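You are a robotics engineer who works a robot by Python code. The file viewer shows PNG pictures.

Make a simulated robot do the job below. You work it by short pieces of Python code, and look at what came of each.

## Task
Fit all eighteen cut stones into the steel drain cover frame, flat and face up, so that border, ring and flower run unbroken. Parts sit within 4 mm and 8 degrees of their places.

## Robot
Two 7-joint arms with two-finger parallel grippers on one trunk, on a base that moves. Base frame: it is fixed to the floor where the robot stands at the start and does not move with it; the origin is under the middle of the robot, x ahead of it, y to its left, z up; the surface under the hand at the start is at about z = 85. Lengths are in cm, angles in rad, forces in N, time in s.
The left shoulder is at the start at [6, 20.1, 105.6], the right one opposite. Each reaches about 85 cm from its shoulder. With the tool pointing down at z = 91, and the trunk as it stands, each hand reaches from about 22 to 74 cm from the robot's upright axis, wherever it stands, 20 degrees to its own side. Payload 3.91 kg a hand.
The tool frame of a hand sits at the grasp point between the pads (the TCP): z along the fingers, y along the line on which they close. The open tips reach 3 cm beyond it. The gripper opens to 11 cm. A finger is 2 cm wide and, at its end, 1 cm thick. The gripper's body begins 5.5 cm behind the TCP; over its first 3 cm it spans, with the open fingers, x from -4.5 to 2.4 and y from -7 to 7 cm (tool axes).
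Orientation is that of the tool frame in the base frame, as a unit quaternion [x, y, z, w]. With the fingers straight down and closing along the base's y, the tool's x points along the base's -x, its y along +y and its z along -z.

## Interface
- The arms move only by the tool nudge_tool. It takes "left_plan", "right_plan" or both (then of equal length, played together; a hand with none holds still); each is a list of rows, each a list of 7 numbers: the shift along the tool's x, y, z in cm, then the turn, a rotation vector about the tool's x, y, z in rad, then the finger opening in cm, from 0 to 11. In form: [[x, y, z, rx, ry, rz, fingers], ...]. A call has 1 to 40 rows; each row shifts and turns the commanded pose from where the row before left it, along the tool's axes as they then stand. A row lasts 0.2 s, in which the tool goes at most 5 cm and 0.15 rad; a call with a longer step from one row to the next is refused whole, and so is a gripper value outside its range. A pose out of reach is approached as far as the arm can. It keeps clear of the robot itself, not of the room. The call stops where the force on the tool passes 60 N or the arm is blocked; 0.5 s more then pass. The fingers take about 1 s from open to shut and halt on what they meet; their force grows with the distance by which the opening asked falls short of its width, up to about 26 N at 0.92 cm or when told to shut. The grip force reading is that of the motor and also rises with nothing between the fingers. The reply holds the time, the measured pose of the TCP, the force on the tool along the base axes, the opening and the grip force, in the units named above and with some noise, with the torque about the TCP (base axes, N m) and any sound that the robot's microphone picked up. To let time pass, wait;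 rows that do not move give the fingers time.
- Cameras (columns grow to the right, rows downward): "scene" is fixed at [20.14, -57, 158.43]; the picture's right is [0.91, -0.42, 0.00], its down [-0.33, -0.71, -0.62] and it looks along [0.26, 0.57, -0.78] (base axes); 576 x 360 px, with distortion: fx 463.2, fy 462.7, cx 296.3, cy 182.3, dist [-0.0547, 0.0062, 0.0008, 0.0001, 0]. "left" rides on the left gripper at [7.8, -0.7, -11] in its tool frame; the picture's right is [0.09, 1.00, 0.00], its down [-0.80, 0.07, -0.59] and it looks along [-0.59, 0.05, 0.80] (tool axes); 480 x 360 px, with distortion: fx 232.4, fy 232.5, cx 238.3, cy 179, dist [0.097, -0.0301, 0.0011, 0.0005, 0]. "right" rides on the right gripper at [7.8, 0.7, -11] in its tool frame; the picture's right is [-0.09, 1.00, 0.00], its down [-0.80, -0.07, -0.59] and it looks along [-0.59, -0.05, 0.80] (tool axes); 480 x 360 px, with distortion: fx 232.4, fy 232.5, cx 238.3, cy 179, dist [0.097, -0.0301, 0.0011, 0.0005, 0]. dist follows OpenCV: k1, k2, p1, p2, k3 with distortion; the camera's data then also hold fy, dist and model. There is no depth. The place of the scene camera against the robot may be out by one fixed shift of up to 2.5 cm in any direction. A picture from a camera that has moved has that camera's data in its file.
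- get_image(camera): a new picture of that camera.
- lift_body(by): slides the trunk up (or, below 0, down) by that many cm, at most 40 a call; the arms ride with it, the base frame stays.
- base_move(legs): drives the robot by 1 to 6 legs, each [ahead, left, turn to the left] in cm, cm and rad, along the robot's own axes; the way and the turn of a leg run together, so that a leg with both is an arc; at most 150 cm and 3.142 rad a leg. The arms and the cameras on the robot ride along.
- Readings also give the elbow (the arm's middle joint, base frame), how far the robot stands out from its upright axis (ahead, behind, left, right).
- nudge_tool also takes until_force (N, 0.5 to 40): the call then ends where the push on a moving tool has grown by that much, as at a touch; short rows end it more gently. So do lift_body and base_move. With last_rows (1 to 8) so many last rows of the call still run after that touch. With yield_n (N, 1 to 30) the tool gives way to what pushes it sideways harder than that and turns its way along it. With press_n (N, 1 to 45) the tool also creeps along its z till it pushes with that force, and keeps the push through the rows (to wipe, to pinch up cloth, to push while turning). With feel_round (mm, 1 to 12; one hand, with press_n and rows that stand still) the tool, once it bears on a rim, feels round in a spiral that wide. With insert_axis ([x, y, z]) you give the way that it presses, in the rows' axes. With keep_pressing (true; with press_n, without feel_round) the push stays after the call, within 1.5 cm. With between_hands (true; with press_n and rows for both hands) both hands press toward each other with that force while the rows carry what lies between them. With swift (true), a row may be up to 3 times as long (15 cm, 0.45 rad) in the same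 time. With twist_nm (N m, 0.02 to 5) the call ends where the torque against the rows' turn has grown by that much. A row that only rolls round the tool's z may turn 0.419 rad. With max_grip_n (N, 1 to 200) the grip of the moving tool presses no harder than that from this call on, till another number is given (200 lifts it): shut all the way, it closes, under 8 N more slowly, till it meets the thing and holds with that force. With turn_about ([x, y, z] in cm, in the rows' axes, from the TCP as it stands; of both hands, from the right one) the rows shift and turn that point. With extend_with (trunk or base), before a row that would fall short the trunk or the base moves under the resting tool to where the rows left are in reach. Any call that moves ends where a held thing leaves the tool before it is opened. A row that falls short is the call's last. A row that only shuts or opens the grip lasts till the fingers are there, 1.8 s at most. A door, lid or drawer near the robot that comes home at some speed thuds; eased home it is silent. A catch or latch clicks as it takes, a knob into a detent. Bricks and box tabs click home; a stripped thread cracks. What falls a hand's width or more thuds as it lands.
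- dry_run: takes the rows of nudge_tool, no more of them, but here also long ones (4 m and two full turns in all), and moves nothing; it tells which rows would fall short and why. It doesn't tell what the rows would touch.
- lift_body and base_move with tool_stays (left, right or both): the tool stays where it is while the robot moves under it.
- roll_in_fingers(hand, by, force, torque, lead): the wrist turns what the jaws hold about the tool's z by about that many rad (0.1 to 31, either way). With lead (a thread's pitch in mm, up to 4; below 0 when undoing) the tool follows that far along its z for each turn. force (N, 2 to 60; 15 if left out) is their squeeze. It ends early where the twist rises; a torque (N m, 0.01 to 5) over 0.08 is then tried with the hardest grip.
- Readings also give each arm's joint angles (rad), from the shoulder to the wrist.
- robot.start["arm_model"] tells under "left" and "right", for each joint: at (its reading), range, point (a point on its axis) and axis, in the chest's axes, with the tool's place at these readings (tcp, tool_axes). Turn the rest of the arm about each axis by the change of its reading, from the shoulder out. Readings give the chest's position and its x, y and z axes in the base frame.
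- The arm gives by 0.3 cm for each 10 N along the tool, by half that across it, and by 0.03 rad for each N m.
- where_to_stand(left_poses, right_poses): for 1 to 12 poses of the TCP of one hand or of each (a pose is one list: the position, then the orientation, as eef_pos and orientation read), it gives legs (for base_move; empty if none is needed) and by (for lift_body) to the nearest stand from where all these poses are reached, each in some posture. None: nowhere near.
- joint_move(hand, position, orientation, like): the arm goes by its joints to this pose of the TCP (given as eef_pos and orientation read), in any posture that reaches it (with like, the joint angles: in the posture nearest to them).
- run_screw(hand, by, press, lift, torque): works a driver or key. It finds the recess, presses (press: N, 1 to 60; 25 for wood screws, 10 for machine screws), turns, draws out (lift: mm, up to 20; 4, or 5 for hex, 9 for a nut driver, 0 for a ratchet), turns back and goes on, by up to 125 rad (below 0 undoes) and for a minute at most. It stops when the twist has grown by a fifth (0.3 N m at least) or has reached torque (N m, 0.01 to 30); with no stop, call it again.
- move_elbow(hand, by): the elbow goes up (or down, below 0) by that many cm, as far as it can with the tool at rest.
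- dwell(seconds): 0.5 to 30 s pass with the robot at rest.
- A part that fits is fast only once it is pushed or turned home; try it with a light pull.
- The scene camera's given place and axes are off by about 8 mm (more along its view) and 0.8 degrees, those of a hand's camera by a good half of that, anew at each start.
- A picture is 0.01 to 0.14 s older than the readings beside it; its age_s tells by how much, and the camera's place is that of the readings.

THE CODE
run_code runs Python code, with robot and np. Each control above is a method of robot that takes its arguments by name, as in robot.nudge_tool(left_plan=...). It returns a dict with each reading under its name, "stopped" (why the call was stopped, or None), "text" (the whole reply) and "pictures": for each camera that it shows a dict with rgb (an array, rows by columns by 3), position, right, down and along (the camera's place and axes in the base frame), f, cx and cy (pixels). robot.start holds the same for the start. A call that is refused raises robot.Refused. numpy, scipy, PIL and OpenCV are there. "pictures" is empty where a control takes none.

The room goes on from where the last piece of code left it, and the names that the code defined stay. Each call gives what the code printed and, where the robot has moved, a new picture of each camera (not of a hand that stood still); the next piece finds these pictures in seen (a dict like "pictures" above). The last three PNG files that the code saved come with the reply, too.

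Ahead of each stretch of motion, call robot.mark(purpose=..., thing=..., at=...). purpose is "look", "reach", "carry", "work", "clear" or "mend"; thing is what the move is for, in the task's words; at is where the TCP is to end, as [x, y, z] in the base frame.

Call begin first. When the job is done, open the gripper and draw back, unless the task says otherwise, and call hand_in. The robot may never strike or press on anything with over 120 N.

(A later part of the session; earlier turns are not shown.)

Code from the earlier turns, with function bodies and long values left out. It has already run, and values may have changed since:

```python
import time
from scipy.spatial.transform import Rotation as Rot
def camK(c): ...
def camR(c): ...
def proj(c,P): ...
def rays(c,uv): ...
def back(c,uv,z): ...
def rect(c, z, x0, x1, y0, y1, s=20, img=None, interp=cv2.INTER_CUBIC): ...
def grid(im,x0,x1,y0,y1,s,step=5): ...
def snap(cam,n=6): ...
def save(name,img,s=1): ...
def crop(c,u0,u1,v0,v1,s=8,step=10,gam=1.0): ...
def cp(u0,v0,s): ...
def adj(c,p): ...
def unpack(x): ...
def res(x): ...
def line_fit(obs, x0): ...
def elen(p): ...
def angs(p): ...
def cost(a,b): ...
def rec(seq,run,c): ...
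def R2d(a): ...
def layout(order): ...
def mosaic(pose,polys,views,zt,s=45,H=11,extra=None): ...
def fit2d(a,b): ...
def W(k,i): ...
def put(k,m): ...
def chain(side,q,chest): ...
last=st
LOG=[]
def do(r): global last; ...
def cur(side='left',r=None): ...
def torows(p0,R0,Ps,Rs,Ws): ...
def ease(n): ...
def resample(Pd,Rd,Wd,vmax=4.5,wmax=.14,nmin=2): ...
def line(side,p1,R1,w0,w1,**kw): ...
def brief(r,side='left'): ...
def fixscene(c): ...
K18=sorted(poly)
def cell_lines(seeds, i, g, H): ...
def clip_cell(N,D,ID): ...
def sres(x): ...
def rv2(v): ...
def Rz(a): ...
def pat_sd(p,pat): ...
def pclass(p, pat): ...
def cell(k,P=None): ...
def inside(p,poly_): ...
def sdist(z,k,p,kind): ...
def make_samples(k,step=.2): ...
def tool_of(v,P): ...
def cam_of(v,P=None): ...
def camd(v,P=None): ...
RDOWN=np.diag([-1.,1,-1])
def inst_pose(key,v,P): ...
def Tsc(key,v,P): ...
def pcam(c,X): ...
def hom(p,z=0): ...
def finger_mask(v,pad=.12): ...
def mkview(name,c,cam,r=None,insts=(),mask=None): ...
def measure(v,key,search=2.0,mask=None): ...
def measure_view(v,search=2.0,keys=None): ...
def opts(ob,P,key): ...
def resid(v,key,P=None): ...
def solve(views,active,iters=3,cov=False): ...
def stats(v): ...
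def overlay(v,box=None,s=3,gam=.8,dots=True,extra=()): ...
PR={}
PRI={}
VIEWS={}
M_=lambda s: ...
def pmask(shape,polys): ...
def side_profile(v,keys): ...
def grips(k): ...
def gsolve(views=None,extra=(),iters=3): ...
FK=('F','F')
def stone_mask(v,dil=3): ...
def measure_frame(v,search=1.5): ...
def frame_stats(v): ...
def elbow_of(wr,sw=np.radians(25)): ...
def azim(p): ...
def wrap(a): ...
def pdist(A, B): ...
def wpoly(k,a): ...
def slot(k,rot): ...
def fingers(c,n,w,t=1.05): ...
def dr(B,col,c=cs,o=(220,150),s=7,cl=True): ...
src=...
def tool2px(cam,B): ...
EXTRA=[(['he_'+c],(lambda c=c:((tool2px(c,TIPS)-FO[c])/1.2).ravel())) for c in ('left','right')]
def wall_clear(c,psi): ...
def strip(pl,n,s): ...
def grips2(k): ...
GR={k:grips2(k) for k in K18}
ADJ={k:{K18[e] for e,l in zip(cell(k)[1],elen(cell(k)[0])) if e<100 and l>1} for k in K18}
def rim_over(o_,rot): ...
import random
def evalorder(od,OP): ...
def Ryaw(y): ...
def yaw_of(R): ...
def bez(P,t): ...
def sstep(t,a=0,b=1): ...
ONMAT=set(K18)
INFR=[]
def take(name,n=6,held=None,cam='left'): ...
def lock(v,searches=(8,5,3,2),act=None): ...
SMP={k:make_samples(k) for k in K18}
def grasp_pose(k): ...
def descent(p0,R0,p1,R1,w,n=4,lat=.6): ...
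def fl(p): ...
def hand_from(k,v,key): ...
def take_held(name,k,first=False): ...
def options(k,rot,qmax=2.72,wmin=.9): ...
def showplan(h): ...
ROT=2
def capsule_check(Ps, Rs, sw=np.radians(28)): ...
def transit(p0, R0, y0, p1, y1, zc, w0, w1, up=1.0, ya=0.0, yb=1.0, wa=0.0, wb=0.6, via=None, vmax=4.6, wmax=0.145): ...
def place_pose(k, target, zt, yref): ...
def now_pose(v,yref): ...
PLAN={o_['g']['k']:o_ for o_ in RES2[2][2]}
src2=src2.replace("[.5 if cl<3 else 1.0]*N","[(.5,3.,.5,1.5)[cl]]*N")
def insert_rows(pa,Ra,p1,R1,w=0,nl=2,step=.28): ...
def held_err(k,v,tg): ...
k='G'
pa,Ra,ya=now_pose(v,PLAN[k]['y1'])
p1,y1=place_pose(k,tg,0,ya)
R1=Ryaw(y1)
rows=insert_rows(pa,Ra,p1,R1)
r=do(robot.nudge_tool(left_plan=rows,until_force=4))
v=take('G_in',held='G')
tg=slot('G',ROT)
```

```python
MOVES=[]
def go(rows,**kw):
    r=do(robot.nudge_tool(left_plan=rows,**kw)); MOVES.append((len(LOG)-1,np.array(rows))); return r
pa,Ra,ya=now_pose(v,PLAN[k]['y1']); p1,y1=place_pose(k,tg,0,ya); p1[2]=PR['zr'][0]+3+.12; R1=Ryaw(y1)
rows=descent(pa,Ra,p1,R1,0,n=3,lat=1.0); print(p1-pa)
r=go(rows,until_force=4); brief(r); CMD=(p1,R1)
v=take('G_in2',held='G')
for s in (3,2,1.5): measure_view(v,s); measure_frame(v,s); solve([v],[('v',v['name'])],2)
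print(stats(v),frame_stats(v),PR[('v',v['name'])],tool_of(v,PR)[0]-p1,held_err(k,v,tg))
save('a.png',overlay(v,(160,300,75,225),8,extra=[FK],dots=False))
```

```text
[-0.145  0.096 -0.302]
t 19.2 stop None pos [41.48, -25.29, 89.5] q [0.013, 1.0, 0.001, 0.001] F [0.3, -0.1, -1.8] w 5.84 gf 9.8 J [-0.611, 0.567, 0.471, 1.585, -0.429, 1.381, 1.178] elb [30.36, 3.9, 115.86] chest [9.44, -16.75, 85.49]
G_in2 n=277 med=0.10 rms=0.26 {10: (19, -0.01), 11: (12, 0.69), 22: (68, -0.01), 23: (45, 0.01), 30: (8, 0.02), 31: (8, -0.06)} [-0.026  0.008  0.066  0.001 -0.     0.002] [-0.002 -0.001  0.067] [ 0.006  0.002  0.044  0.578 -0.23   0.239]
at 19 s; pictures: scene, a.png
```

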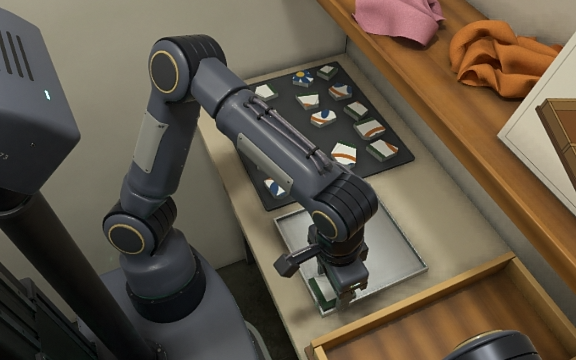

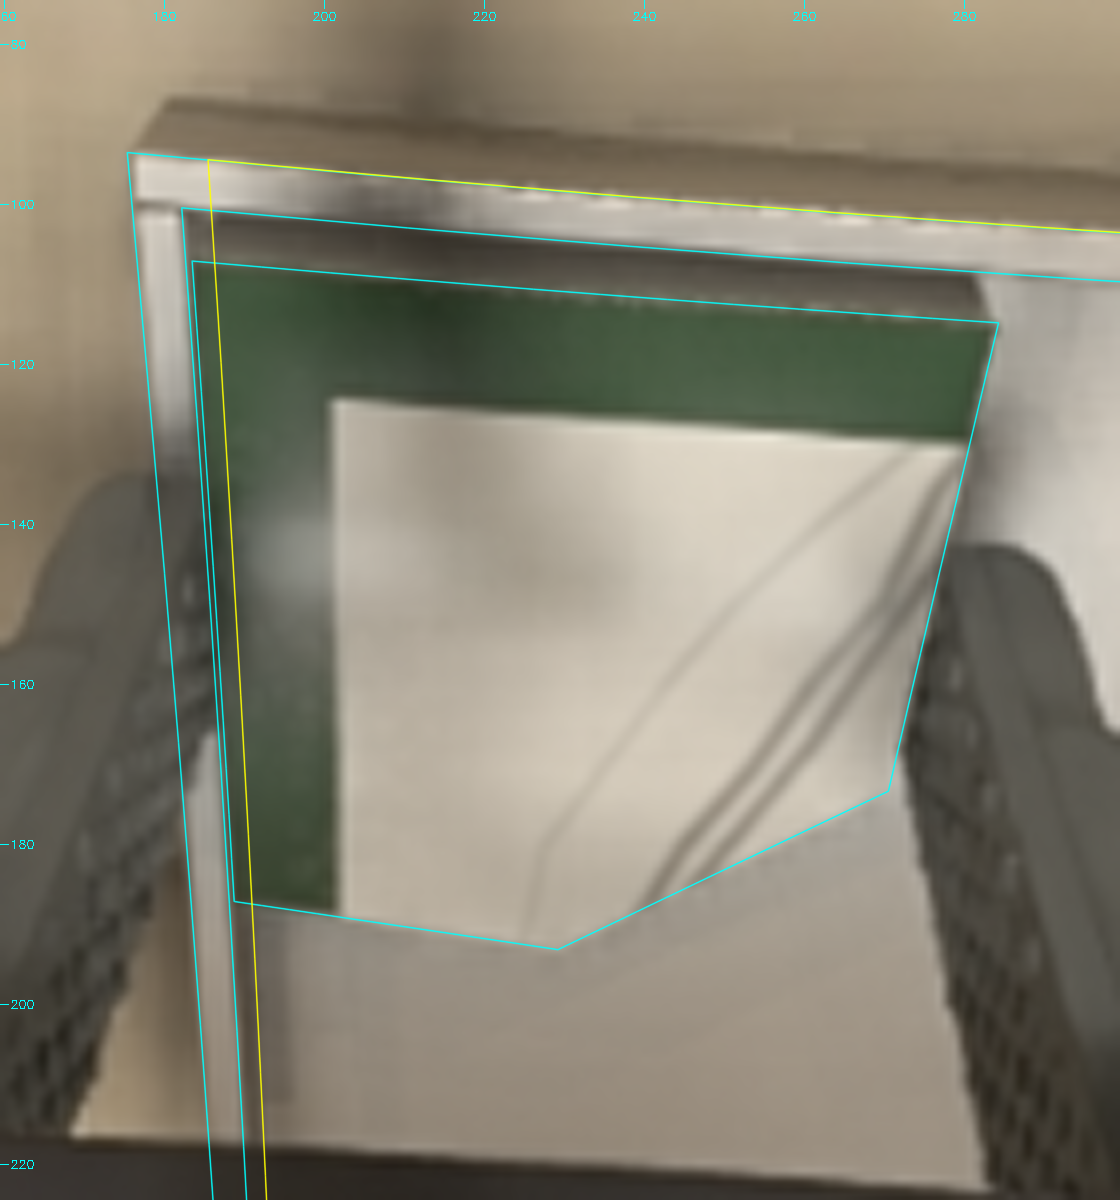

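```python
def release(k,dw=.9):
    w=last['left_width']+dw
    r=go([[0,0,0,0,0,0,w]]); brief(r)
    t,R=inst_pose(('h',k),VIEWS[list(VIEWS)[-1]],PR); PR[('f',k)]=np.r_[t[:2],np.arctan2(R[1,0],R[0,0])]; INFR.append(k)
    return take(k+'_rel')
def slot_err(k):
    e=PR[('f',k)]-slot(k,ROT); return np.r_[e[:2],np.degrees(wrap(e[2]))]
robot.mark(purpose='clear',thing='large corner stone',at=fl(p1))
v=release('G')
PR['zf']=PR['zr'].copy()
PR[('v',v['name'])]=np.r_[tool_of(VIEWS['G_in2'],PR)[0]-v['pt'],0,0,0]
for s in (6,4,2,1.5): measure_view(v,s); measure_frame(v,min(s,2)); solve([v],[('v',v['name']),('f','G'),'zf'],2)
sg=gsolve(); print(stats(v),frame_stats(v),PR['zf'],PR['zr'],PR['zm'],slot_err('G'),sg[('f','G')],sg['zf'])
save('a.png',overlay(v,(160,310,70,225),8,extra=[FK],dots=True))
```

```text
t 20.0 stop None pos [41.48, -25.31, 89.49] q [0.017, 1.0, 0.001, 0.002] F [0.8, 0.4, 1.5] w 6.77 gf 0.1 J [-0.609, 0.569, 0.473, 1.585, -0.428, 1.379, 1.171] elb [30.23, 3.37, 115.89] chest [9.43, -16.74, 85.5]
G_rel n=270 med=0.09 rms=0.23 {10: (18, -0.02), 11: (7, 0.43), 22: (54, 0.01), 23: (46, -0.02), 30: (10, -0.03), 31: (10, -0.24)} [86.432] [86.258] [86.504] [ 0.004  0.016 -0.231] [0.049 0.038 0.002] [0.062]
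at 20 s; pictures: scene, left, a.png
```

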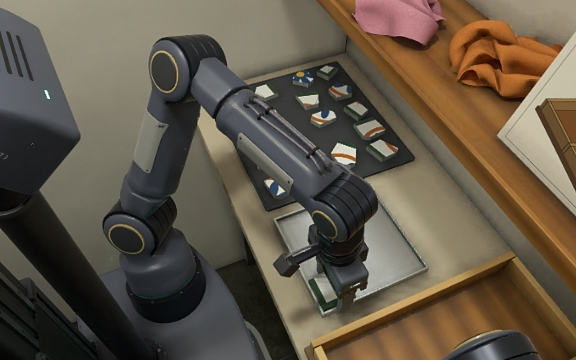

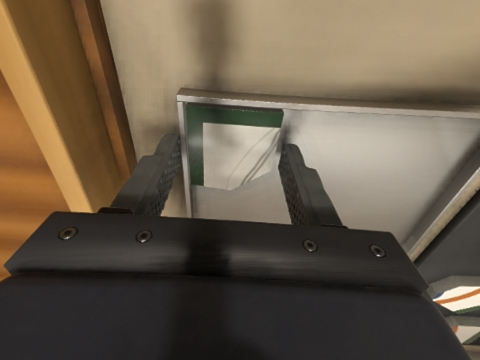

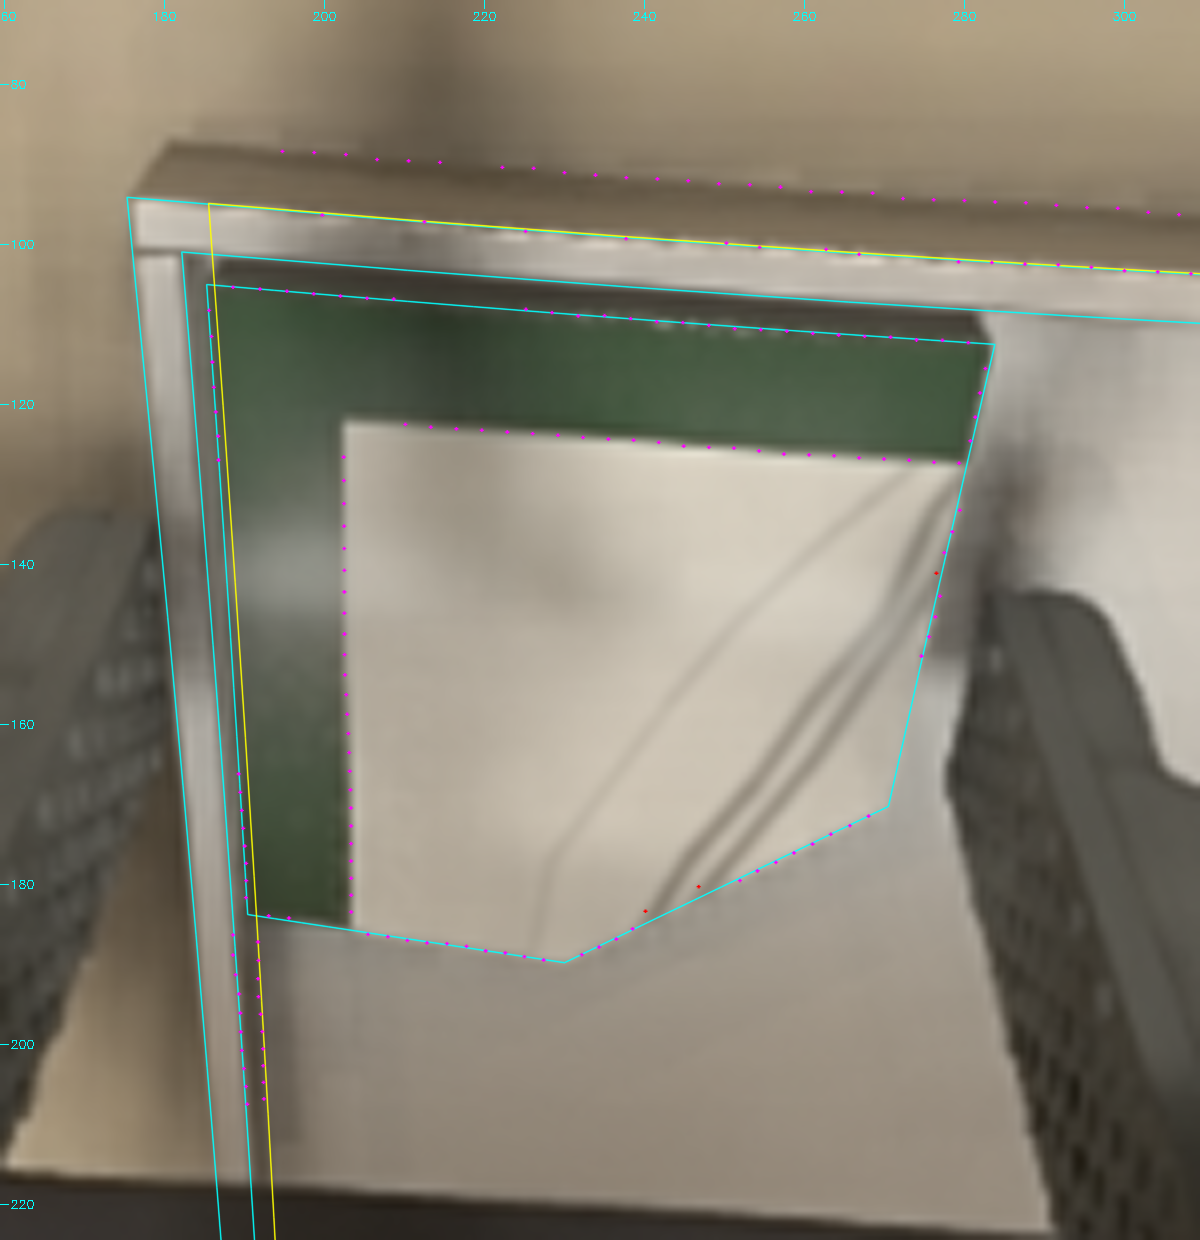

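```python
OP={k:options(k,ROT,wmin=.3 if k=='R' else .9) for k in K18}
OP['G']=[o_ for o_ in OP['G'] if o_['g']['edge']==(2,4) and abs(o_['y0'])<.5]
for o_ in OP['R']:
    print(o_['g']['ty'],np.degrees([o_['y0'],o_['y1']]),o_['wc'],o_['block'])
    if o_['g']['ty'][:3]=='par': o_['block']|={'Q'}; o_['own']-=4*.8
def evalorder(od,OP):
    placed=set(); rem=set(K18); prev=[(0.,np.array([32.6,3.9]),0.,[])]; pen=0
    for k in od:
        rem.discard(k)
        if placed and not ADJ[k]&placed: pen+=60
        nxt=[]
        for o_ in OP[k]:
            own=o_['own']+(200 if o_['block']&rem else 0)+(2 if (o_['rim'] or o_['over']&placed) else 0)
            c,h=min(((c+max(np.hypot(p[0]-o_['c0'][0],p[1]-o_['c0'][1])/4.5,abs(y-o_['y0'])/.14),h) for c,p,y,h in prev),key=lambda t:t[0])
            nxt.append((c+own,o_['c1'],o_['y1'],h+[o_]))
        prev=nxt; placed.add(k)
    c,_,_,h=min(prev,key=lambda t:t[0]); return c+pen,h
outs=[]
for sd_ in range(4):
    random.seed(sd_); od=list('GJQHAPCFDIROBMKNEL'); c,h=evalorder(od,OP); best=(c,od,h); NI=20000
    for it in range(NI):
        T=14*(1-it/NI)**2+.3; n_=od[:]; i,j=random.sample(range(1,18),2); u=random.random()
        if u<.35: n_[i],n_[j]=n_[j],n_[i]
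        elif u<.7: n_.insert(j,n_.pop(i))
        else:
            L_=random.randint(2,4); seg=n_[i:i+L_]; del n_[i:i+L_]; j=min(j,len(n_)); n_[j:j]=seg
        c2_,h2=evalorder(n_,OP)
        if c2_<c or random.random()<np.exp((c-c2_)/T):
            od,c,h=n_,c2_,h2
            if c<best[0]: best=(c,od,h)
    outs.append(best); print(round(best[0]),''.join(best[1]))
best=min(outs,key=lambda b:b[0]); showplan(best[2])
```

```text
vtx off [ 124.302 -173.87 ] 0.9959653756082929 set()
531 GQJAIHRKONCLEPDMBF
531 GQJABHRKCEPDONLIMF
531 GQJAIHCRKONLEPDMBF
539 GJHPFKCIEOQDRLMBNA
   G (2, 4) par1 0.93 yaw -14 -> -1 q -0.1 1.1 wall 18.8 blk set() rim True over set() [ 41.559 -25.173]
   Q 1 vtx m0.94 u0.1 0.98 yaw -50 -> -19 q -1.0 0.7 wall 4.4 blk set() rim False over {'G'} [ 45.854 -22.657]
   J 2 vtx m0.95 u0.1 0.98 yaw -50 -> 89 q -0.5 2.6 wall 13.1 blk set() rim True over {'Q'} [ 41.693 -19.414]
   A 2 vtx m0.77 u0.5 0.79 yaw 97 -> -3 q 2.2 0.9 wall 28.7 blk set() rim False over set() [ 50.888 -22.291]
   I 4 vtx m0.80 u0.2 0.93 yaw 95 -> 0 q 1.4 0.9 wall 2.5 blk set() rim True over {'A'} [ 53.059 -25.883]
   H 1 vtx m0.78 u-0.4 0.83 yaw 17 -> 99 q 0.3 2.6 wall 10.9 blk {'G'} rim False over set() [ 45.614 -13.982]
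   C (0, 3) par7 0.6 yaw 90 -> 92 q 1.5 2.5 wall 13.8 blk set() rim True over set() [41.079 -9.934]
   R 0-7 vtx off 0.5 yaw 124 -> -173 q 1.9 -2.2 wall 1.0 blk set() rim True over set() [ 57.448 -26.389]
   K 0 vtx m0.88 u-0.1 0.97 yaw -101 -> 85 q -1.7 2.3 wall 10.2 blk set() rim False over {'H'} [ 51.09  -14.562]
   O (0, 4) par8 0.55 yaw 93 -> 2 q 1.8 0.8 wall 4.6 blk set() rim False over set() [ 56.522 -17.374]
   N (0, 3) par1 0.96 yaw 5 -> -99 q 0.4 -1.0 wall 6.3 blk {'O'} rim False over set() [ 50.365 -10.541]
   L 2 vtx m0.79 u-1.1 0.52 yaw -86 -> 17 q -1.6 1.3 wall 2.8 blk set() rim True over {'C', 'J'} [ 39.623 -14.88 ]
   E 3 vtx m0.75 u-0.8 0.67 yaw 92 -> 89 q 1.3 2.2 wall 2.9 blk set() rim True over {'K', 'N'} [ 55.543 -12.048]
   P (1, 3) par5 0.7 yaw 102 -> -3 q 1.8 0.7 wall 3.8 blk set() rim True over {'H'} [ 45.42  -10.261]
   D (1, 3) par3 0.84 yaw -4 -> 93 q -0.3 2.5 wall 7.8 blk {'C', 'E'} rim False over {'O'} [ 51.363 -17.935]
   M 5 vtx m0.81 u-0.2 0.93 yaw 88 -> -19 q 1.3 0.6 wall 1.8 blk {'R'} rim False over {'K', 'H', 'Q'} [ 47.384 -17.746]
   B 2 vtx m0.67 u0.2 0.84 yaw -46 -> -39 q -0.5 0.1 wall 19.9 blk set() rim True over {'R', 'I', 'O'} [ 56.352 -22.03 ]
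   F 4 vtx m0.77 u0.6 0.74 yaw -5 -> -180 q 0.3 -2.1 wall 23.1 blk set() rim True over {'A', 'Q'} [ 48.372 -25.77 ]
at 20 s; pictures: none, as the robot has not moved
```

```python
print([(g['edge'],g['ty']) for g in GR['R']])
for o_ in options('R',ROT,qmax=3.1,wmin=-3): print(o_['g']['ty'],np.degrees([o_['y0'],o_['y1']]),o_['q0'],o_['q1'],o_['wc'],o_['block'],o_['c0'],o_['c1'])
```

```text
[(0, 'vtx m0.77 u-0.9'), ((1, 3), 'par6'), ('0-7', 'vtx off')]
vtx m0.77 u-0.9 [-48.698  13.13 ] -1.1459831672005956 1.0596406400354033 -1.0806440000315476 set() [68.593 26.433] [ 57.511 -26.47 ]
vtx m0.77 u-0.9 [ 131.302 -166.87 ] 1.9956094863891973 -2.08195201355439 0.20872736474366604 set() [68.593 26.433] [ 57.511 -26.47 ]
par6 [24.109 85.937] 0.10202115734149686 2.3446712902159588 0.2716174487238945 set() [68.511 27.374] [ 56.643 -26.098]
par6 [-155.891  -94.063] -3.0395714962482963 -0.7969213633738352 -0.6517554884232055 set() [68.511 27.374] [ 56.643 -26.098]
vtx off [-55.698   6.13 ] -1.2711101555745346 0.9380204044490732 -1.8898680566424702 set() [68.635 26.527] [ 57.448 -26.389]
vtx off [ 124.302 -173.87 ] 1.8704824980152583 -2.2035722491407217 0.9959653756082929 set() [68.635 26.527] [ 57.448 -26.389]
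at 20 s; pictures: none, as the robot has not moved
```

```python
o_=[o_ for o_ in options('R',ROT,qmax=2.72,wmin=0) if o_['g']['ty']=='par6'][0]; o_['block']|={'Q'}; o_['own']-=4*1.1; OP['R']=[o_]
outs=[]
for sd_ in range(4):
    random.seed(sd_); od=list('GQJAIHCRKONLEPDMBF'); c,h=evalorder(od,OP); best=(c,od,h); NI=20000
    for it in range(NI):
        T=14*(1-it/NI)**2+.3; n_=od[:]; i,j=random.sample(range(1,18),2); u=random.random()
        if u<.35: n_[i],n_[j]=n_[j],n_[i]
        elif u<.7: n_.insert(j,n_.pop(i))
        else:
            L_=random.randint(2,4); seg=n_[i:i+L_]; del n_[i:i+L_]; j=min(j,len(n_)); n_[j:j]=seg
        c2_,h2=evalorder(n_,OP)
        if c2_<c or random.random()<np.exp((c-c2_)/T):
            od,c,h=n_,c2_,h2
            if c<best[0]: best=(c,od,h)
    outs.append(best); print(round(best[0]),''.join(best[1]))
best=min(outs,key=lambda b:b[0]); showplan(best[2])
```

```text
505 GJHPFKONCLAQBREMDI
502 GQJABROHCEMLDINKPF
500 GQJHCABKIRONLEPDMF
501 GQJABROKHINCLEPDMF
   G (2, 4) par1 0.93 yaw -14 -> -1 q -0.1 1.1 wall 18.8 blk set() rim True over set() [ 41.559 -25.173]
   Q 1 vtx m0.94 u0.1 0.98 yaw -50 -> -19 q -1.0 0.7 wall 4.4 blk set() rim False over {'G'} [ 45.854 -22.657]
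   J 2 vtx m0.95 u0.1 0.98 yaw -50 -> 89 q -0.5 2.6 wall 13.1 blk set() rim True over {'Q'} [ 41.693 -19.414]
   H 1 vtx m0.78 u-0.4 0.83 yaw 17 -> 99 q 0.3 2.6 wall 10.9 blk {'G'} rim False over set() [ 45.614 -13.982]
   C (0, 3) par7 0.6 yaw 90 -> 92 q 1.5 2.5 wall 13.8 blk set() rim True over set() [41.079 -9.934]
   A 2 vtx m0.77 u0.5 0.79 yaw 97 -> -3 q 2.2 0.9 wall 28.7 blk set() rim False over set() [ 50.888 -22.291]
   B 2 vtx m0.67 u0.2 0.84 yaw -46 -> -39 q -0.5 0.1 wall 19.9 blk set() rim True over set() [ 56.352 -22.03 ]
   K 0 vtx m0.88 u-0.1 0.97 yaw -101 -> 85 q -1.7 2.3 wall 10.2 blk set() rim False over {'H'} [ 51.09  -14.562]
   I 4 vtx m0.80 u0.2 0.93 yaw 95 -> 0 q 1.4 0.9 wall 2.5 blk set() rim True over {'B', 'A'} [ 53.059 -25.883]
   R (1, 3) par6 0.61 yaw 24 -> 85 q 0.1 2.3 wall 0.3 blk {'Q'} rim True over {'I'} [ 56.643 -26.098]
   O (0, 4) par8 0.55 yaw 93 -> 2 q 1.8 0.8 wall 4.6 blk set() rim False over {'B'} [ 56.522 -17.374]
   N (0, 3) par1 0.96 yaw 5 -> -99 q 0.4 -1.0 wall 6.3 blk {'O'} rim False over set() [ 50.365 -10.541]
   L 2 vtx m0.79 u-1.1 0.52 yaw -86 -> 17 q -1.6 1.3 wall 2.8 blk set() rim True over {'C', 'J'} [ 39.623 -14.88 ]
   E 3 vtx m0.75 u-0.8 0.67 yaw 92 -> 89 q 1.3 2.2 wall 2.9 blk set() rim True over {'K', 'N'} [ 55.543 -12.048]
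   P (1, 3) par5 0.7 yaw 102 -> -3 q 1.8 0.7 wall 3.8 blk set() rim True over {'H'} [ 45.42  -10.261]
   D (1, 3) par3 0.84 yaw -4 -> 93 q -0.3 2.5 wall 7.8 blk {'C', 'E'} rim False over {'O'} [ 51.363 -17.935]
   M 5 vtx m0.81 u-0.2 0.93 yaw 88 -> -19 q 1.3 0.6 wall 1.8 blk {'R'} rim False over {'K', 'H', 'Q'} [ 47.384 -17.746]
   F 4 vtx m0.77 u0.6 0.74 yaw -5 -> -180 q 0.3 -2.1 wall 23.1 blk set() rim True over {'A', 'Q'} [ 48.372 -25.77 ]
at 20 s; pictures: none, as the robot has not moved
```

```python
PLAN={o_['g']['k']:o_ for o_ in best[2]}; ORDER=best[1]
src=src.replace("elif 'puz' in ix: cols","elif 'puz' in ix and key[0]!='f': cols"); exec(src)
NAME=dict(A='ring stone with a whole petal tip',B='veined border stone',C='middle-sized corner stone',D='single-petal stone',E='second large corner stone',F='long border stone with ring',G='large corner stone',H='veined ring-and-petal stone',I='plain border stone',J='large border stone with ring',K='narrow ring-and-petal stone',L='wedge border stone',M='flower centre stone',N='border stone with ring tip',O='square border stone with ring',P='small border stone',Q='ring stone with two petals',R='small corner stone')
STILL=lambda w,n=1:[[0,0,0,0,0,0,w]]*n
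def lastview(): return [v for v in VIEWS.values() if v['cam']=='left'][-1]
def openw(k): return PLAN[k]['g']['w']+1.3
def transit(p0,R0,y0,p1,y1,zc,w0,w1,up=1.0,ya=0.,yb=1.,wa=0.,wb=.6,via=None,vmax=4.6,wmax=.145,down=.3):
    p0=np.array(p0);p1=np.array(p1); N=400; t=np.linspace(0,1,N)
    XY=bez([p0[:2],p1[:2]] if via is None else [p0[:2]]+list(via)+[p1[:2]],t); d=np.r_[0,np.cumsum(np.linalg.norm(np.diff(XY,axis=0),axis=1))]; D=d[-1]; t=d/D
    za=p0[2]+up; zb=p1[2]+down
    z=za+(zc-za)*(1-np.exp(-d/1.0))+(zb-zc)*np.exp(-(D-d)/1.5)
    yw=y0+(y1-y0)*np.clip((t-ya)/(yb-ya),0,1); Wd=w0+(w1-w0)*sstep(t,wa,wb)
    n0=12; Pd=np.r_[np.c_[np.repeat(p0[None,:2],n0,0),np.linspace(p0[2],za,n0,endpoint=False)],np.c_[XY,z],np.c_[np.repeat(p1[None,:2],n0,0),np.linspace(zb,p1[2],n0+1)[1:]]]
    yw=np.r_[np.full(n0,y0),yw,np.full(n0,y1)]; Wd=np.r_[np.full(n0,w0),Wd,np.full(n0,w1)]; dv=Rot.from_matrix(Ryaw(y0).T@R0).as_rotvec(); fade=1-np.r_[np.zeros(n0),t,np.ones(n0)]
    vm=np.r_[np.full(n0,.9),np.minimum(vmax,np.minimum(1.2+1.5*d,1.2+1.5*(D-d))),np.full(n0,.9)]
    return resample(Pd,[Ryaw(a)@rv2(dv*f) for a,f in zip(yw,fade)],Wd,vmax=vm,wmax=wmax)
def checked(pa,Ra,P_,R_,W_,wallmin=.8):
    ck=capsule_check(P_,R_); rows=torows(pa,Ra,P_,R_,W_); rows+=STILL(rows[-1][6]); dr_=robot.dry_run(left_plan=rows)['text']
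    print(len(rows),'rows',ck,dr_)
    assert ck['shelf']>1.0 and ck['wall']>wallmin and ck['elbow']>1.5 and ck['q7']<2.85 and dr_=='every row is in reach' and len(rows)<=40
    return rows
def lock2(v,searches=(7,4,2.5,1.5),act=(),frame=True):
    vk=('v',v['name']); pr=PRI[vk]
    for s in searches:
        measure_view(v,s)
        if frame: measure_frame(v,min(s,2.5))
        solve([v],[vk]+list(act),2)
def arrival(v):
    pt,Rt=tool_of(v,PR); return 'arrival err %s rot %s vcorr %s'%(pt-v['cmd'][0],Rot.from_matrix(Rt@v['cmd'][1].T).as_rotvec(),PR[('v',v['name'])])
def reach(k,off=(0,0),w=None,**kw):
    global CMD,YAW
    pa,Ra,ya=now_pose(lastview(),YAW); p1,y1=grasp_pose(k); p1[2]=PR['zm'][0]+3+1.1; p1[:2]+=off; w=w or openw(k)
    P_,R_,W_=transit(pa,Ra,ya,p1,y1,91.1,last['left_width'],w,up=.8,down=.1,**kw); rows=checked(pa,Ra,P_,R_,W_)
    robot.mark(purpose='reach',thing=NAME[k],at=fl(p1))
    r=go(rows); brief(r); CMD=(p1,Ryaw(y1)); YAW=y1; assert r['stopped'] is None
    v=take(k+'_pre'); lock2(v); m0=PR[('m',k)].copy(); solve([v],[('m',k)],2); dm=PR[('m',k)]-m0; PR[('m',k)]=m0
    print(stats(v),arrival(v),'stone moved',dm); v['dm']=dm
    return v
YAW=PLAN['G']['y1']
v=reach('Q')
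save('a.png',overlay(v,s=3))
sc=snap('scene',4); save('b.png',crop(sc,150,420,0,180,5,20,.7))
```

```text
17 rows {'shelf': 1.1, 'wall': 4.4, 'elbow': 12.0, 'q7': 1.16} every row is in reach
t 24.2 stop None pos [67.27, 18.9, 90.62] q [0.423, 0.906, 0.0, -0.002] F [0.2, 0.5, 0.0] w 6.33 gf 0.1 J [0.262, 0.695, 0.37, 0.801, -0.588, 1.674, -0.913] elb [36.17, 17.95, 107.93] chest [9.59, -16.69, 85.55]
Q_pre n=411 med=0.15 rms=0.22 arrival err [-0.063 -0.042 -0.074] rot [0.001 0.007 0.005] vcorr [-0.06  -0.044  0.131 -0.004  0.002  0.   ] stone moved [-0.015  0.005 -0.003]
at 24 s; pictures: scene, left, a.png, b.png
```

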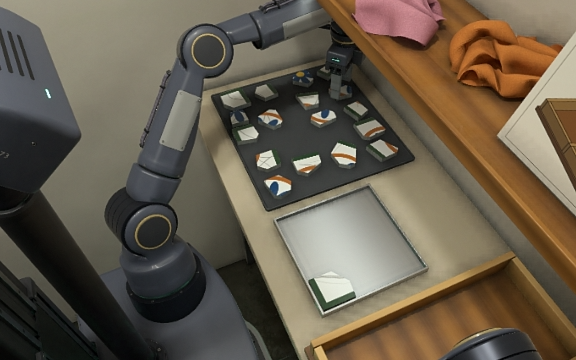

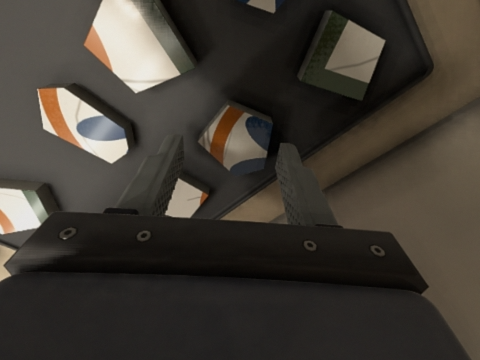

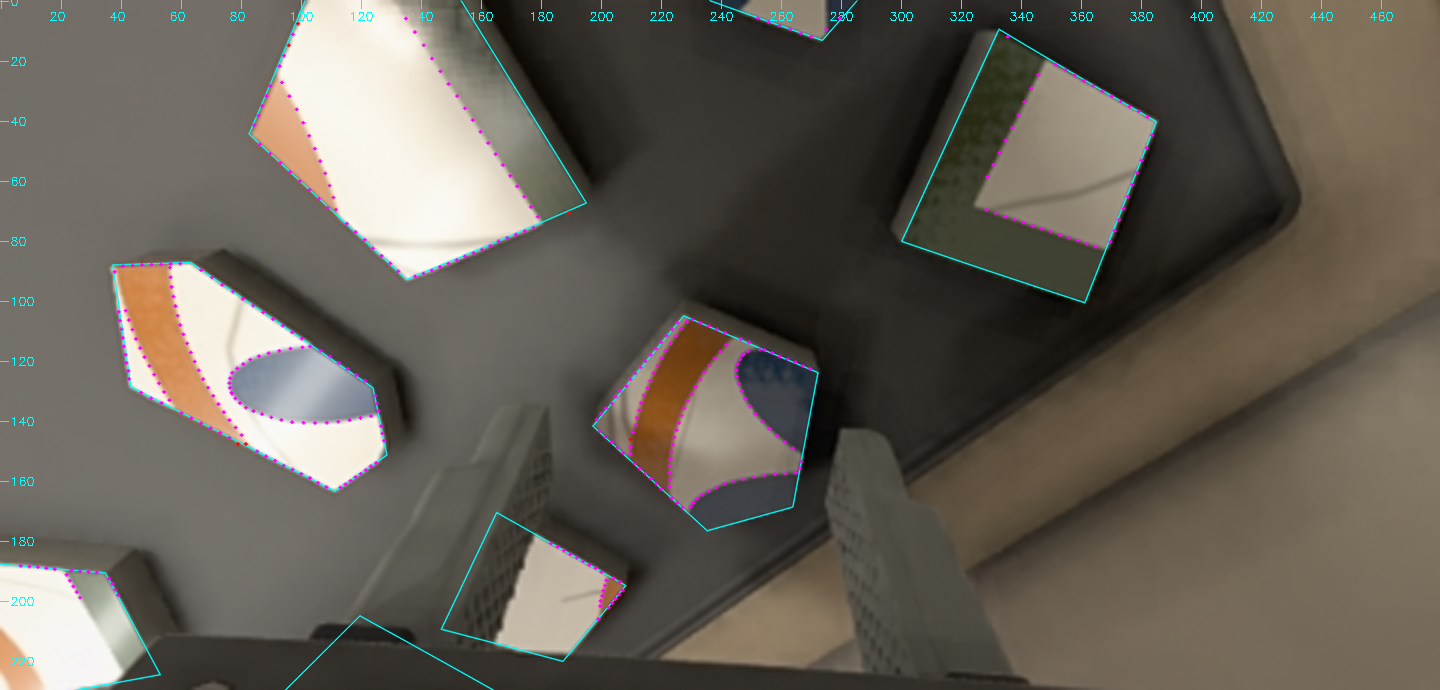

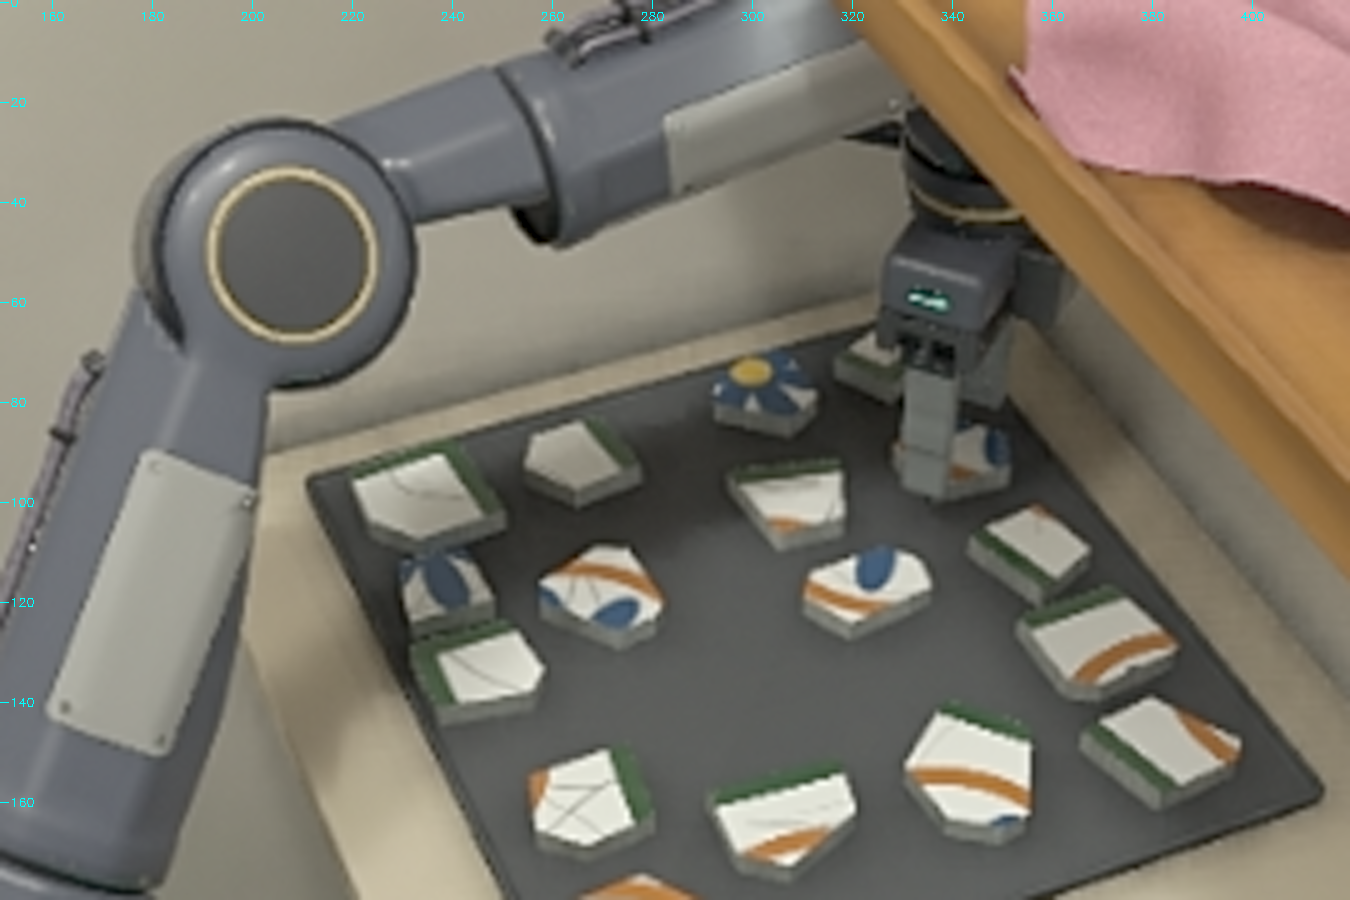

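```python
def refit(names=None,iters=2):
    global SMP
    vs=[VIEWS[n] for n in names] if names else list(VIEWS.values())
    sg=gsolve(vs,iters=iters); return sg
t0=time.time(); sg=refit(); print(time.time()-t0,stats(v),arrival(v),PR['he_left'],sg['he_left'],PR['zm'],PR['zf'],PR['zr'],PR['puz'][36:38],PR['fdim'])
print({n:PR.get(('v',n)) for n in VIEWS})
def grasp(k,off=(0,0),w=None):
    global CMD,YAW
    v=lastview(); pa,Ra,ya=now_pose(v,YAW); p1,y1=grasp_pose(k); p1[:2]+=off; R1=Ryaw(y1); w=w or openw(k)
    assert np.abs(v.get('dm',np.zeros(3))[:2]).max()<.15 and np.linalg.norm((p1-pa)[:2])<.8
    rows=descent(pa,Ra,p1,R1,w,n=3,lat=.7)+STILL(w)+STILL(0)
    robot.mark(purpose='reach',thing=NAME[k],at=fl(p1))
    r=go(rows,max_grip_n=12); brief(r); CMD=(p1,R1); YAW=y1; assert r['stopped'] is None
    ONMAT.discard(k); v=take(k+'_grip',held=k); hk=('h',k)
    PR[hk]=hand_from(k,v,('m',k)); g=PLAN[k]['g']; cc=(RDOWN@Rz(PR[hk][2]))[:2,:2]@g['c']; PR[hk][1]=-cc[1]
    h0=PR[hk].copy(); PRI[hk]=(h0,np.array([1,1,.3,.3,.03,.03])); lock2(v,(8,6,4,2.5,1.5),[hk])
    print(stats(v),arrival(v),'held',PR[hk],'change',PR[hk]-h0,'width model %.2f'%g['w'],len(v['obs'][hk]['p']),'%.2f'%np.median(np.abs(resid(v,hk))))
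    return v
v=grasp('Q'); save('a.png',overlay(v,(120,360,50,230),6))
```

```text
0.7243406772613525 Q_pre n=411 med=0.08 rms=0.16 arrival err [-0.041 -0.018 -0.086] rot [0.002 0.006 0.005] vcorr [-0.039 -0.019  0.119 -0.002  0.001  0.   ] [ 0.327  0.458  0.087 -0.001 -0.004 -0.002] [0.04  0.038 0.056 0.001 0.001 0.001] [86.476] [86.415] [86.233] [0.163 9.899] [10.061 10.425  1.138  1.469]
{'s0': None, 's2': None, 'r0': array([ 0.035, -0.048, -0.019,  0.   , -0.   ,  0.001]), 'r1': array([ 0.019,  0.08 ,  0.045,  0.   ,  0.   , -0.001]), 'l0': array([-0.063,  0.009, -0.042,  0.001,  0.002,  0.001]), 'l2': array([ 0.013, -0.035, -0.035,  0.003,  0.001,  0.001]), 'G_pre': array([ 0.068,  0.02 ,  0.012, -0.002,  0.   , -0.   ]), 'G_grip': array([ 0.044,  0.028, -0.015, -0.   , -0.001,  0.   ]), 'G_hov': array([ 0.007, -0.001, -0.038, -0.   , -0.   , -0.001]), 'G_in': array([-0.043, -0.087, -0.082, -0.001,  0.   , -0.002]), 'G_in2': array([-0.013, -0.013,  0.034,  0.   , -0.   ,  0.001]), 'G_rel': array([-0.03 ,  0.061,  0.024,  0.001, -0.001,  0.   ]), 'Q_pre': array([-0.039, -0.019,  0.119, -0.002,  0.001,  0.   ])}
t 26.6 stop None pos [67.4, 19.06, 89.18] q [0.428, 0.904, -0.003, -0.001] F [-0.3, 0.0, 0.5] w 5.01 gf 9.8 J [0.281, 0.695, 0.372, 0.845, -0.581, 1.628, -0.915] elb [36.27, 18.1, 107.84] chest [9.59, -16.68, 85.54]
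Q_grip n=369 med=0.06 rms=0.15 arrival err [-0.     0.008  0.039] rot [-0.003  0.003 -0.002] vcorr [ 0.023 -0.04  -0.011  0.     0.001 -0.   ] held [ 0.013  0.456 -2.808  2.578 -0.014  0.005] change [ 0.061 -0.028  0.001 -0.021 -0.014  0.005] width model 5.09 110 0.07
at 27 s; pictures: scene, left, a.png
```

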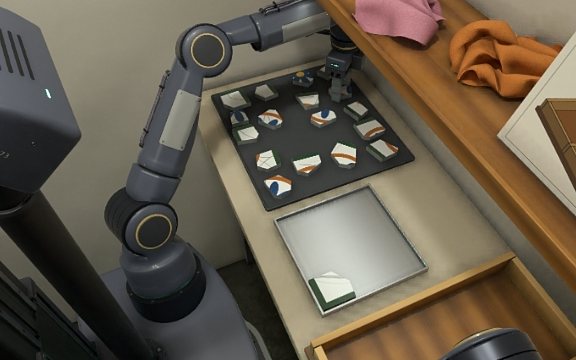

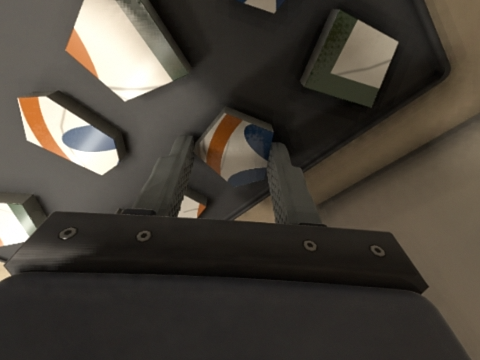

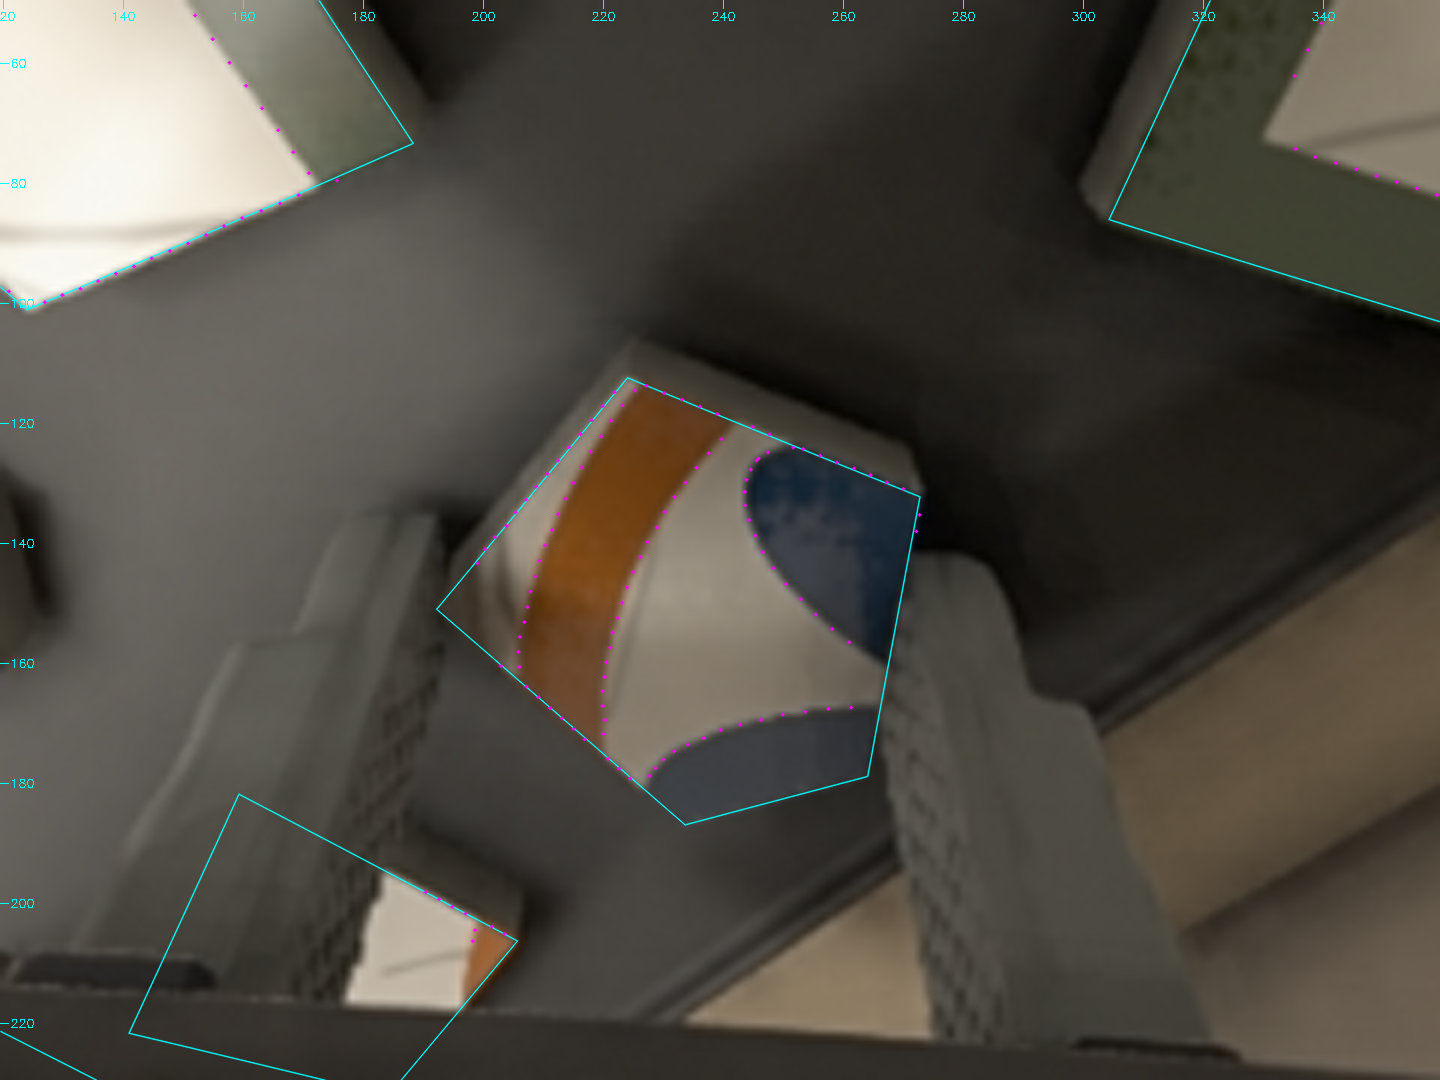

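```python
THK=1.12
def target(k): return slot(k,ROT)
def carry(k,**kw):
    global CMD,YAW
    vg=lastview(); pa,Ra,ya=now_pose(vg,YAW); hk=('h',k)
    p1,y1=place_pose(k,target(k),PR['zf'][0]+THK+.4,PLAN[k]['y1'])
    zc=max(91.05,PR['zm'][0]+PR[hk][3]+THK+.85)
    P_,R_,W_=transit(pa,Ra,ya,p1,y1,zc,0,0,up=1.3,down=.15,**kw); rows=checked(pa,Ra,P_,R_,W_)
    robot.mark(purpose='carry',thing=NAME[k]+' to its place in the frame',at=fl(p1))
    r=go(rows); brief(r); CMD=(p1,Ryaw(y1)); YAW=y1; assert r['stopped'] is None
    vg['obs'].pop(hk,None); vg['xmask']=stone_mask(vg); vg['insts'].remove(hk)
    h0=PR[hk].copy(); h0[4:]*=.5; PRI[hk]=(h0,np.array([.15,.15,.03,.08,.01,.01]))
    v=take(k+'_hov',held=k); lock2(v,(6,4,2.5,1.5),[hk]); solve([v],[hk,('v',v['name'])],2)
    print(stats(v),{a[1]:len(ob['p']) for a,ob in v['obs'].items() if a[0]!='F'},frame_stats(v)); print(arrival(v),'held',PR[hk],'change',PR[hk]-h0,'err',held_err(k,v,target(k)))
    return v
v=carry('Q'); save('a.png',overlay(v,s=3,extra=[FK]))
```

```text
16 rows {'shelf': 1.2, 'wall': 4.4, 'elbow': 11.7, 'q7': 0.98} every row is in reach
t 30.6 stop None pos [45.85, -22.64, 90.46] q [0.176, 0.984, 0.002, 0.005] F [0.1, -1.1, -1.6] w 5.02 gf 10.3 J [-0.501, 0.574, 0.49, 1.515, -0.471, 1.429, 0.745] elb [31.28, 4.96, 115.35] chest [9.48, -16.71, 85.69]
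Q_hov n=343 med=0.09 rms=0.41 {'G': 127, 'Q': 124} {10: (55, 0.01), 11: (34, -1.1), 30: (2, -0.21), 31: (1, 0.6)}
arrival err [ 0.053  0.072 -0.075] rot [ 0.001 -0.008 -0.003] vcorr [ 0.038  0.089  0.041 -0.001  0.001  0.002] held [ 0.005  0.456 -2.806  2.583 -0.007  0.01 ] change [-0.008 -0.     0.002  0.005  0.     0.008] err [ 0.082  0.072 -0.038  1.623 -0.053 -0.62 ]
at 31 s; pictures: scene, left, a.png
```

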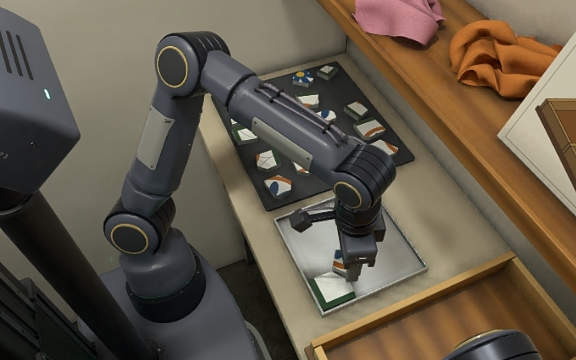

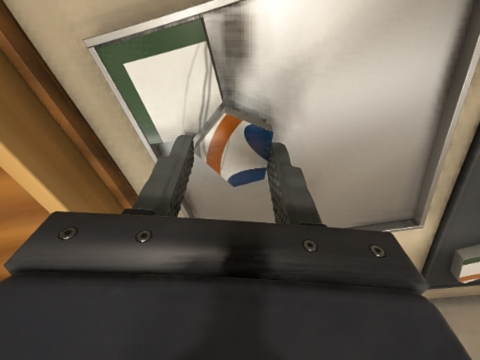

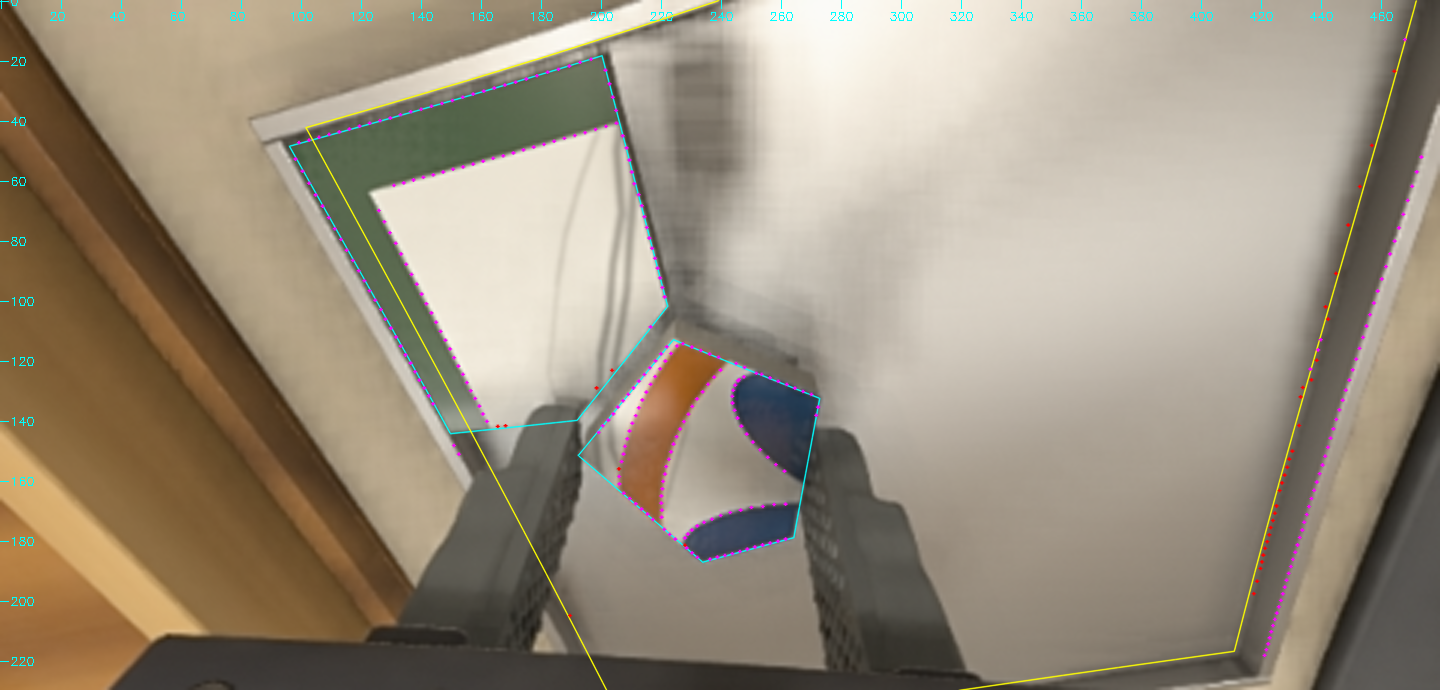

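```python
def low_z(k,p1,y1):
    w=last['left_width']; n=(Ryaw(y1)@np.array([0,1.,0]))[:2]; fs=fingers(p1[:2],n,w,1.05+.45); z=PR['zf'][0]+PR[('h',k)][3]+.03; why='floor'
    if np.abs((np.concatenate(fs)-PR[FK][:2])@R2d(PR[FK][2])).max()>PR['fdim'][0]-.12: z=max(z,PR['zr'][0]+3.08); why='rim'
    if any(pdist(f,wpoly(o,PR[('f',o)]))<.12 for f in fs for o in INFR): z=max(z,PR['zf'][0]+3.08); why='stone'
    return z,why
def gaps(k,a):
    pl=wpoly(k,a); out={o:round(float(pdist(pl,wpoly(o,PR[('f',o)]))),2) for o in INFR if o!=k and o in ADJ[k]}
    out['rim']=round(float(PR['fdim'][0]-np.abs((pl-PR[FK][:2])@R2d(PR[FK][2])).max()),2); return out
def held_xy(k,v):
    t,R=inst_pose(('h',k),v,PR); return np.r_[t[:2],np.arctan2(R[1,0],R[0,0])]
def insert(k,tag='_in'):
    global CMD,YAW
    v=lastview(); pa,Ra,ya=now_pose(v,YAW); tg=target(k); p1,y1=place_pose(k,tg,0,ya); p1[2],why=low_z(k,p1,y1); R1=Ryaw(y1); hk=('h',k)
    lat=np.linalg.norm((p1-pa)[:2]); assert lat<.6
    if tag=='_in': rows=insert_rows(pa,Ra,p1,R1,nl=1 if lat<.15 else 2,step=.3)
    else: p1[2]=min(p1[2],pa[2]); rows=descent(pa,Ra,p1,R1,0,n=2,lat=1.)
    robot.mark(purpose='carry',thing=NAME[k]+' down into its place',at=fl(p1))
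    r=go(rows,until_force=4); brief(r); CMD=(p1,R1); YAW=y1
    h0=PR[hk].copy(); v=take(k+tag,held=k); lock2(v,(4,2.5,1.5))
    hr=float(np.median(np.abs(resid(v,hk)))); e=held_err(k,v,tg)
    print(why,'move',p1-pa,stats(v),'held resid %.2f'%hr); print(arrival(v),'err',e,gaps(k,held_xy(k,v))); v['e']=e; v['hr']=hr; v['stop']=r['stopped']
    return v
refit()
v=insert('Q'); save('a.png',overlay(v,(100,340,30,220),6,extra=[FK],dots=False))
```

```text
t 31.9 stop None pos [45.67, -22.65, 89.67] q [0.172, 0.985, -0.004, -0.002] F [-0.7, -0.5, 4.9] w 5.02 gf 9.8 J [-0.496, 0.581, 0.487, 1.532, -0.461, 1.405, 0.752] elb [31.39, 4.87, 114.79] chest [9.47, -16.7, 85.7]
stone move [-0.063 -0.058 -0.955] Q_in n=292 med=0.07 rms=0.26 held resid 0.07
arrival err [-0.113 -0.027  0.114] rot [-0.005  0.004  0.006] vcorr [-0.034 -0.088 -0.052  0.001 -0.    -0.   ] err [-0.125 -0.04   0.327  0.782  0.646 -0.277] {'G': -0.01, 'rim': 3.27}
at 32 s; pictures: scene, left, a.png
```

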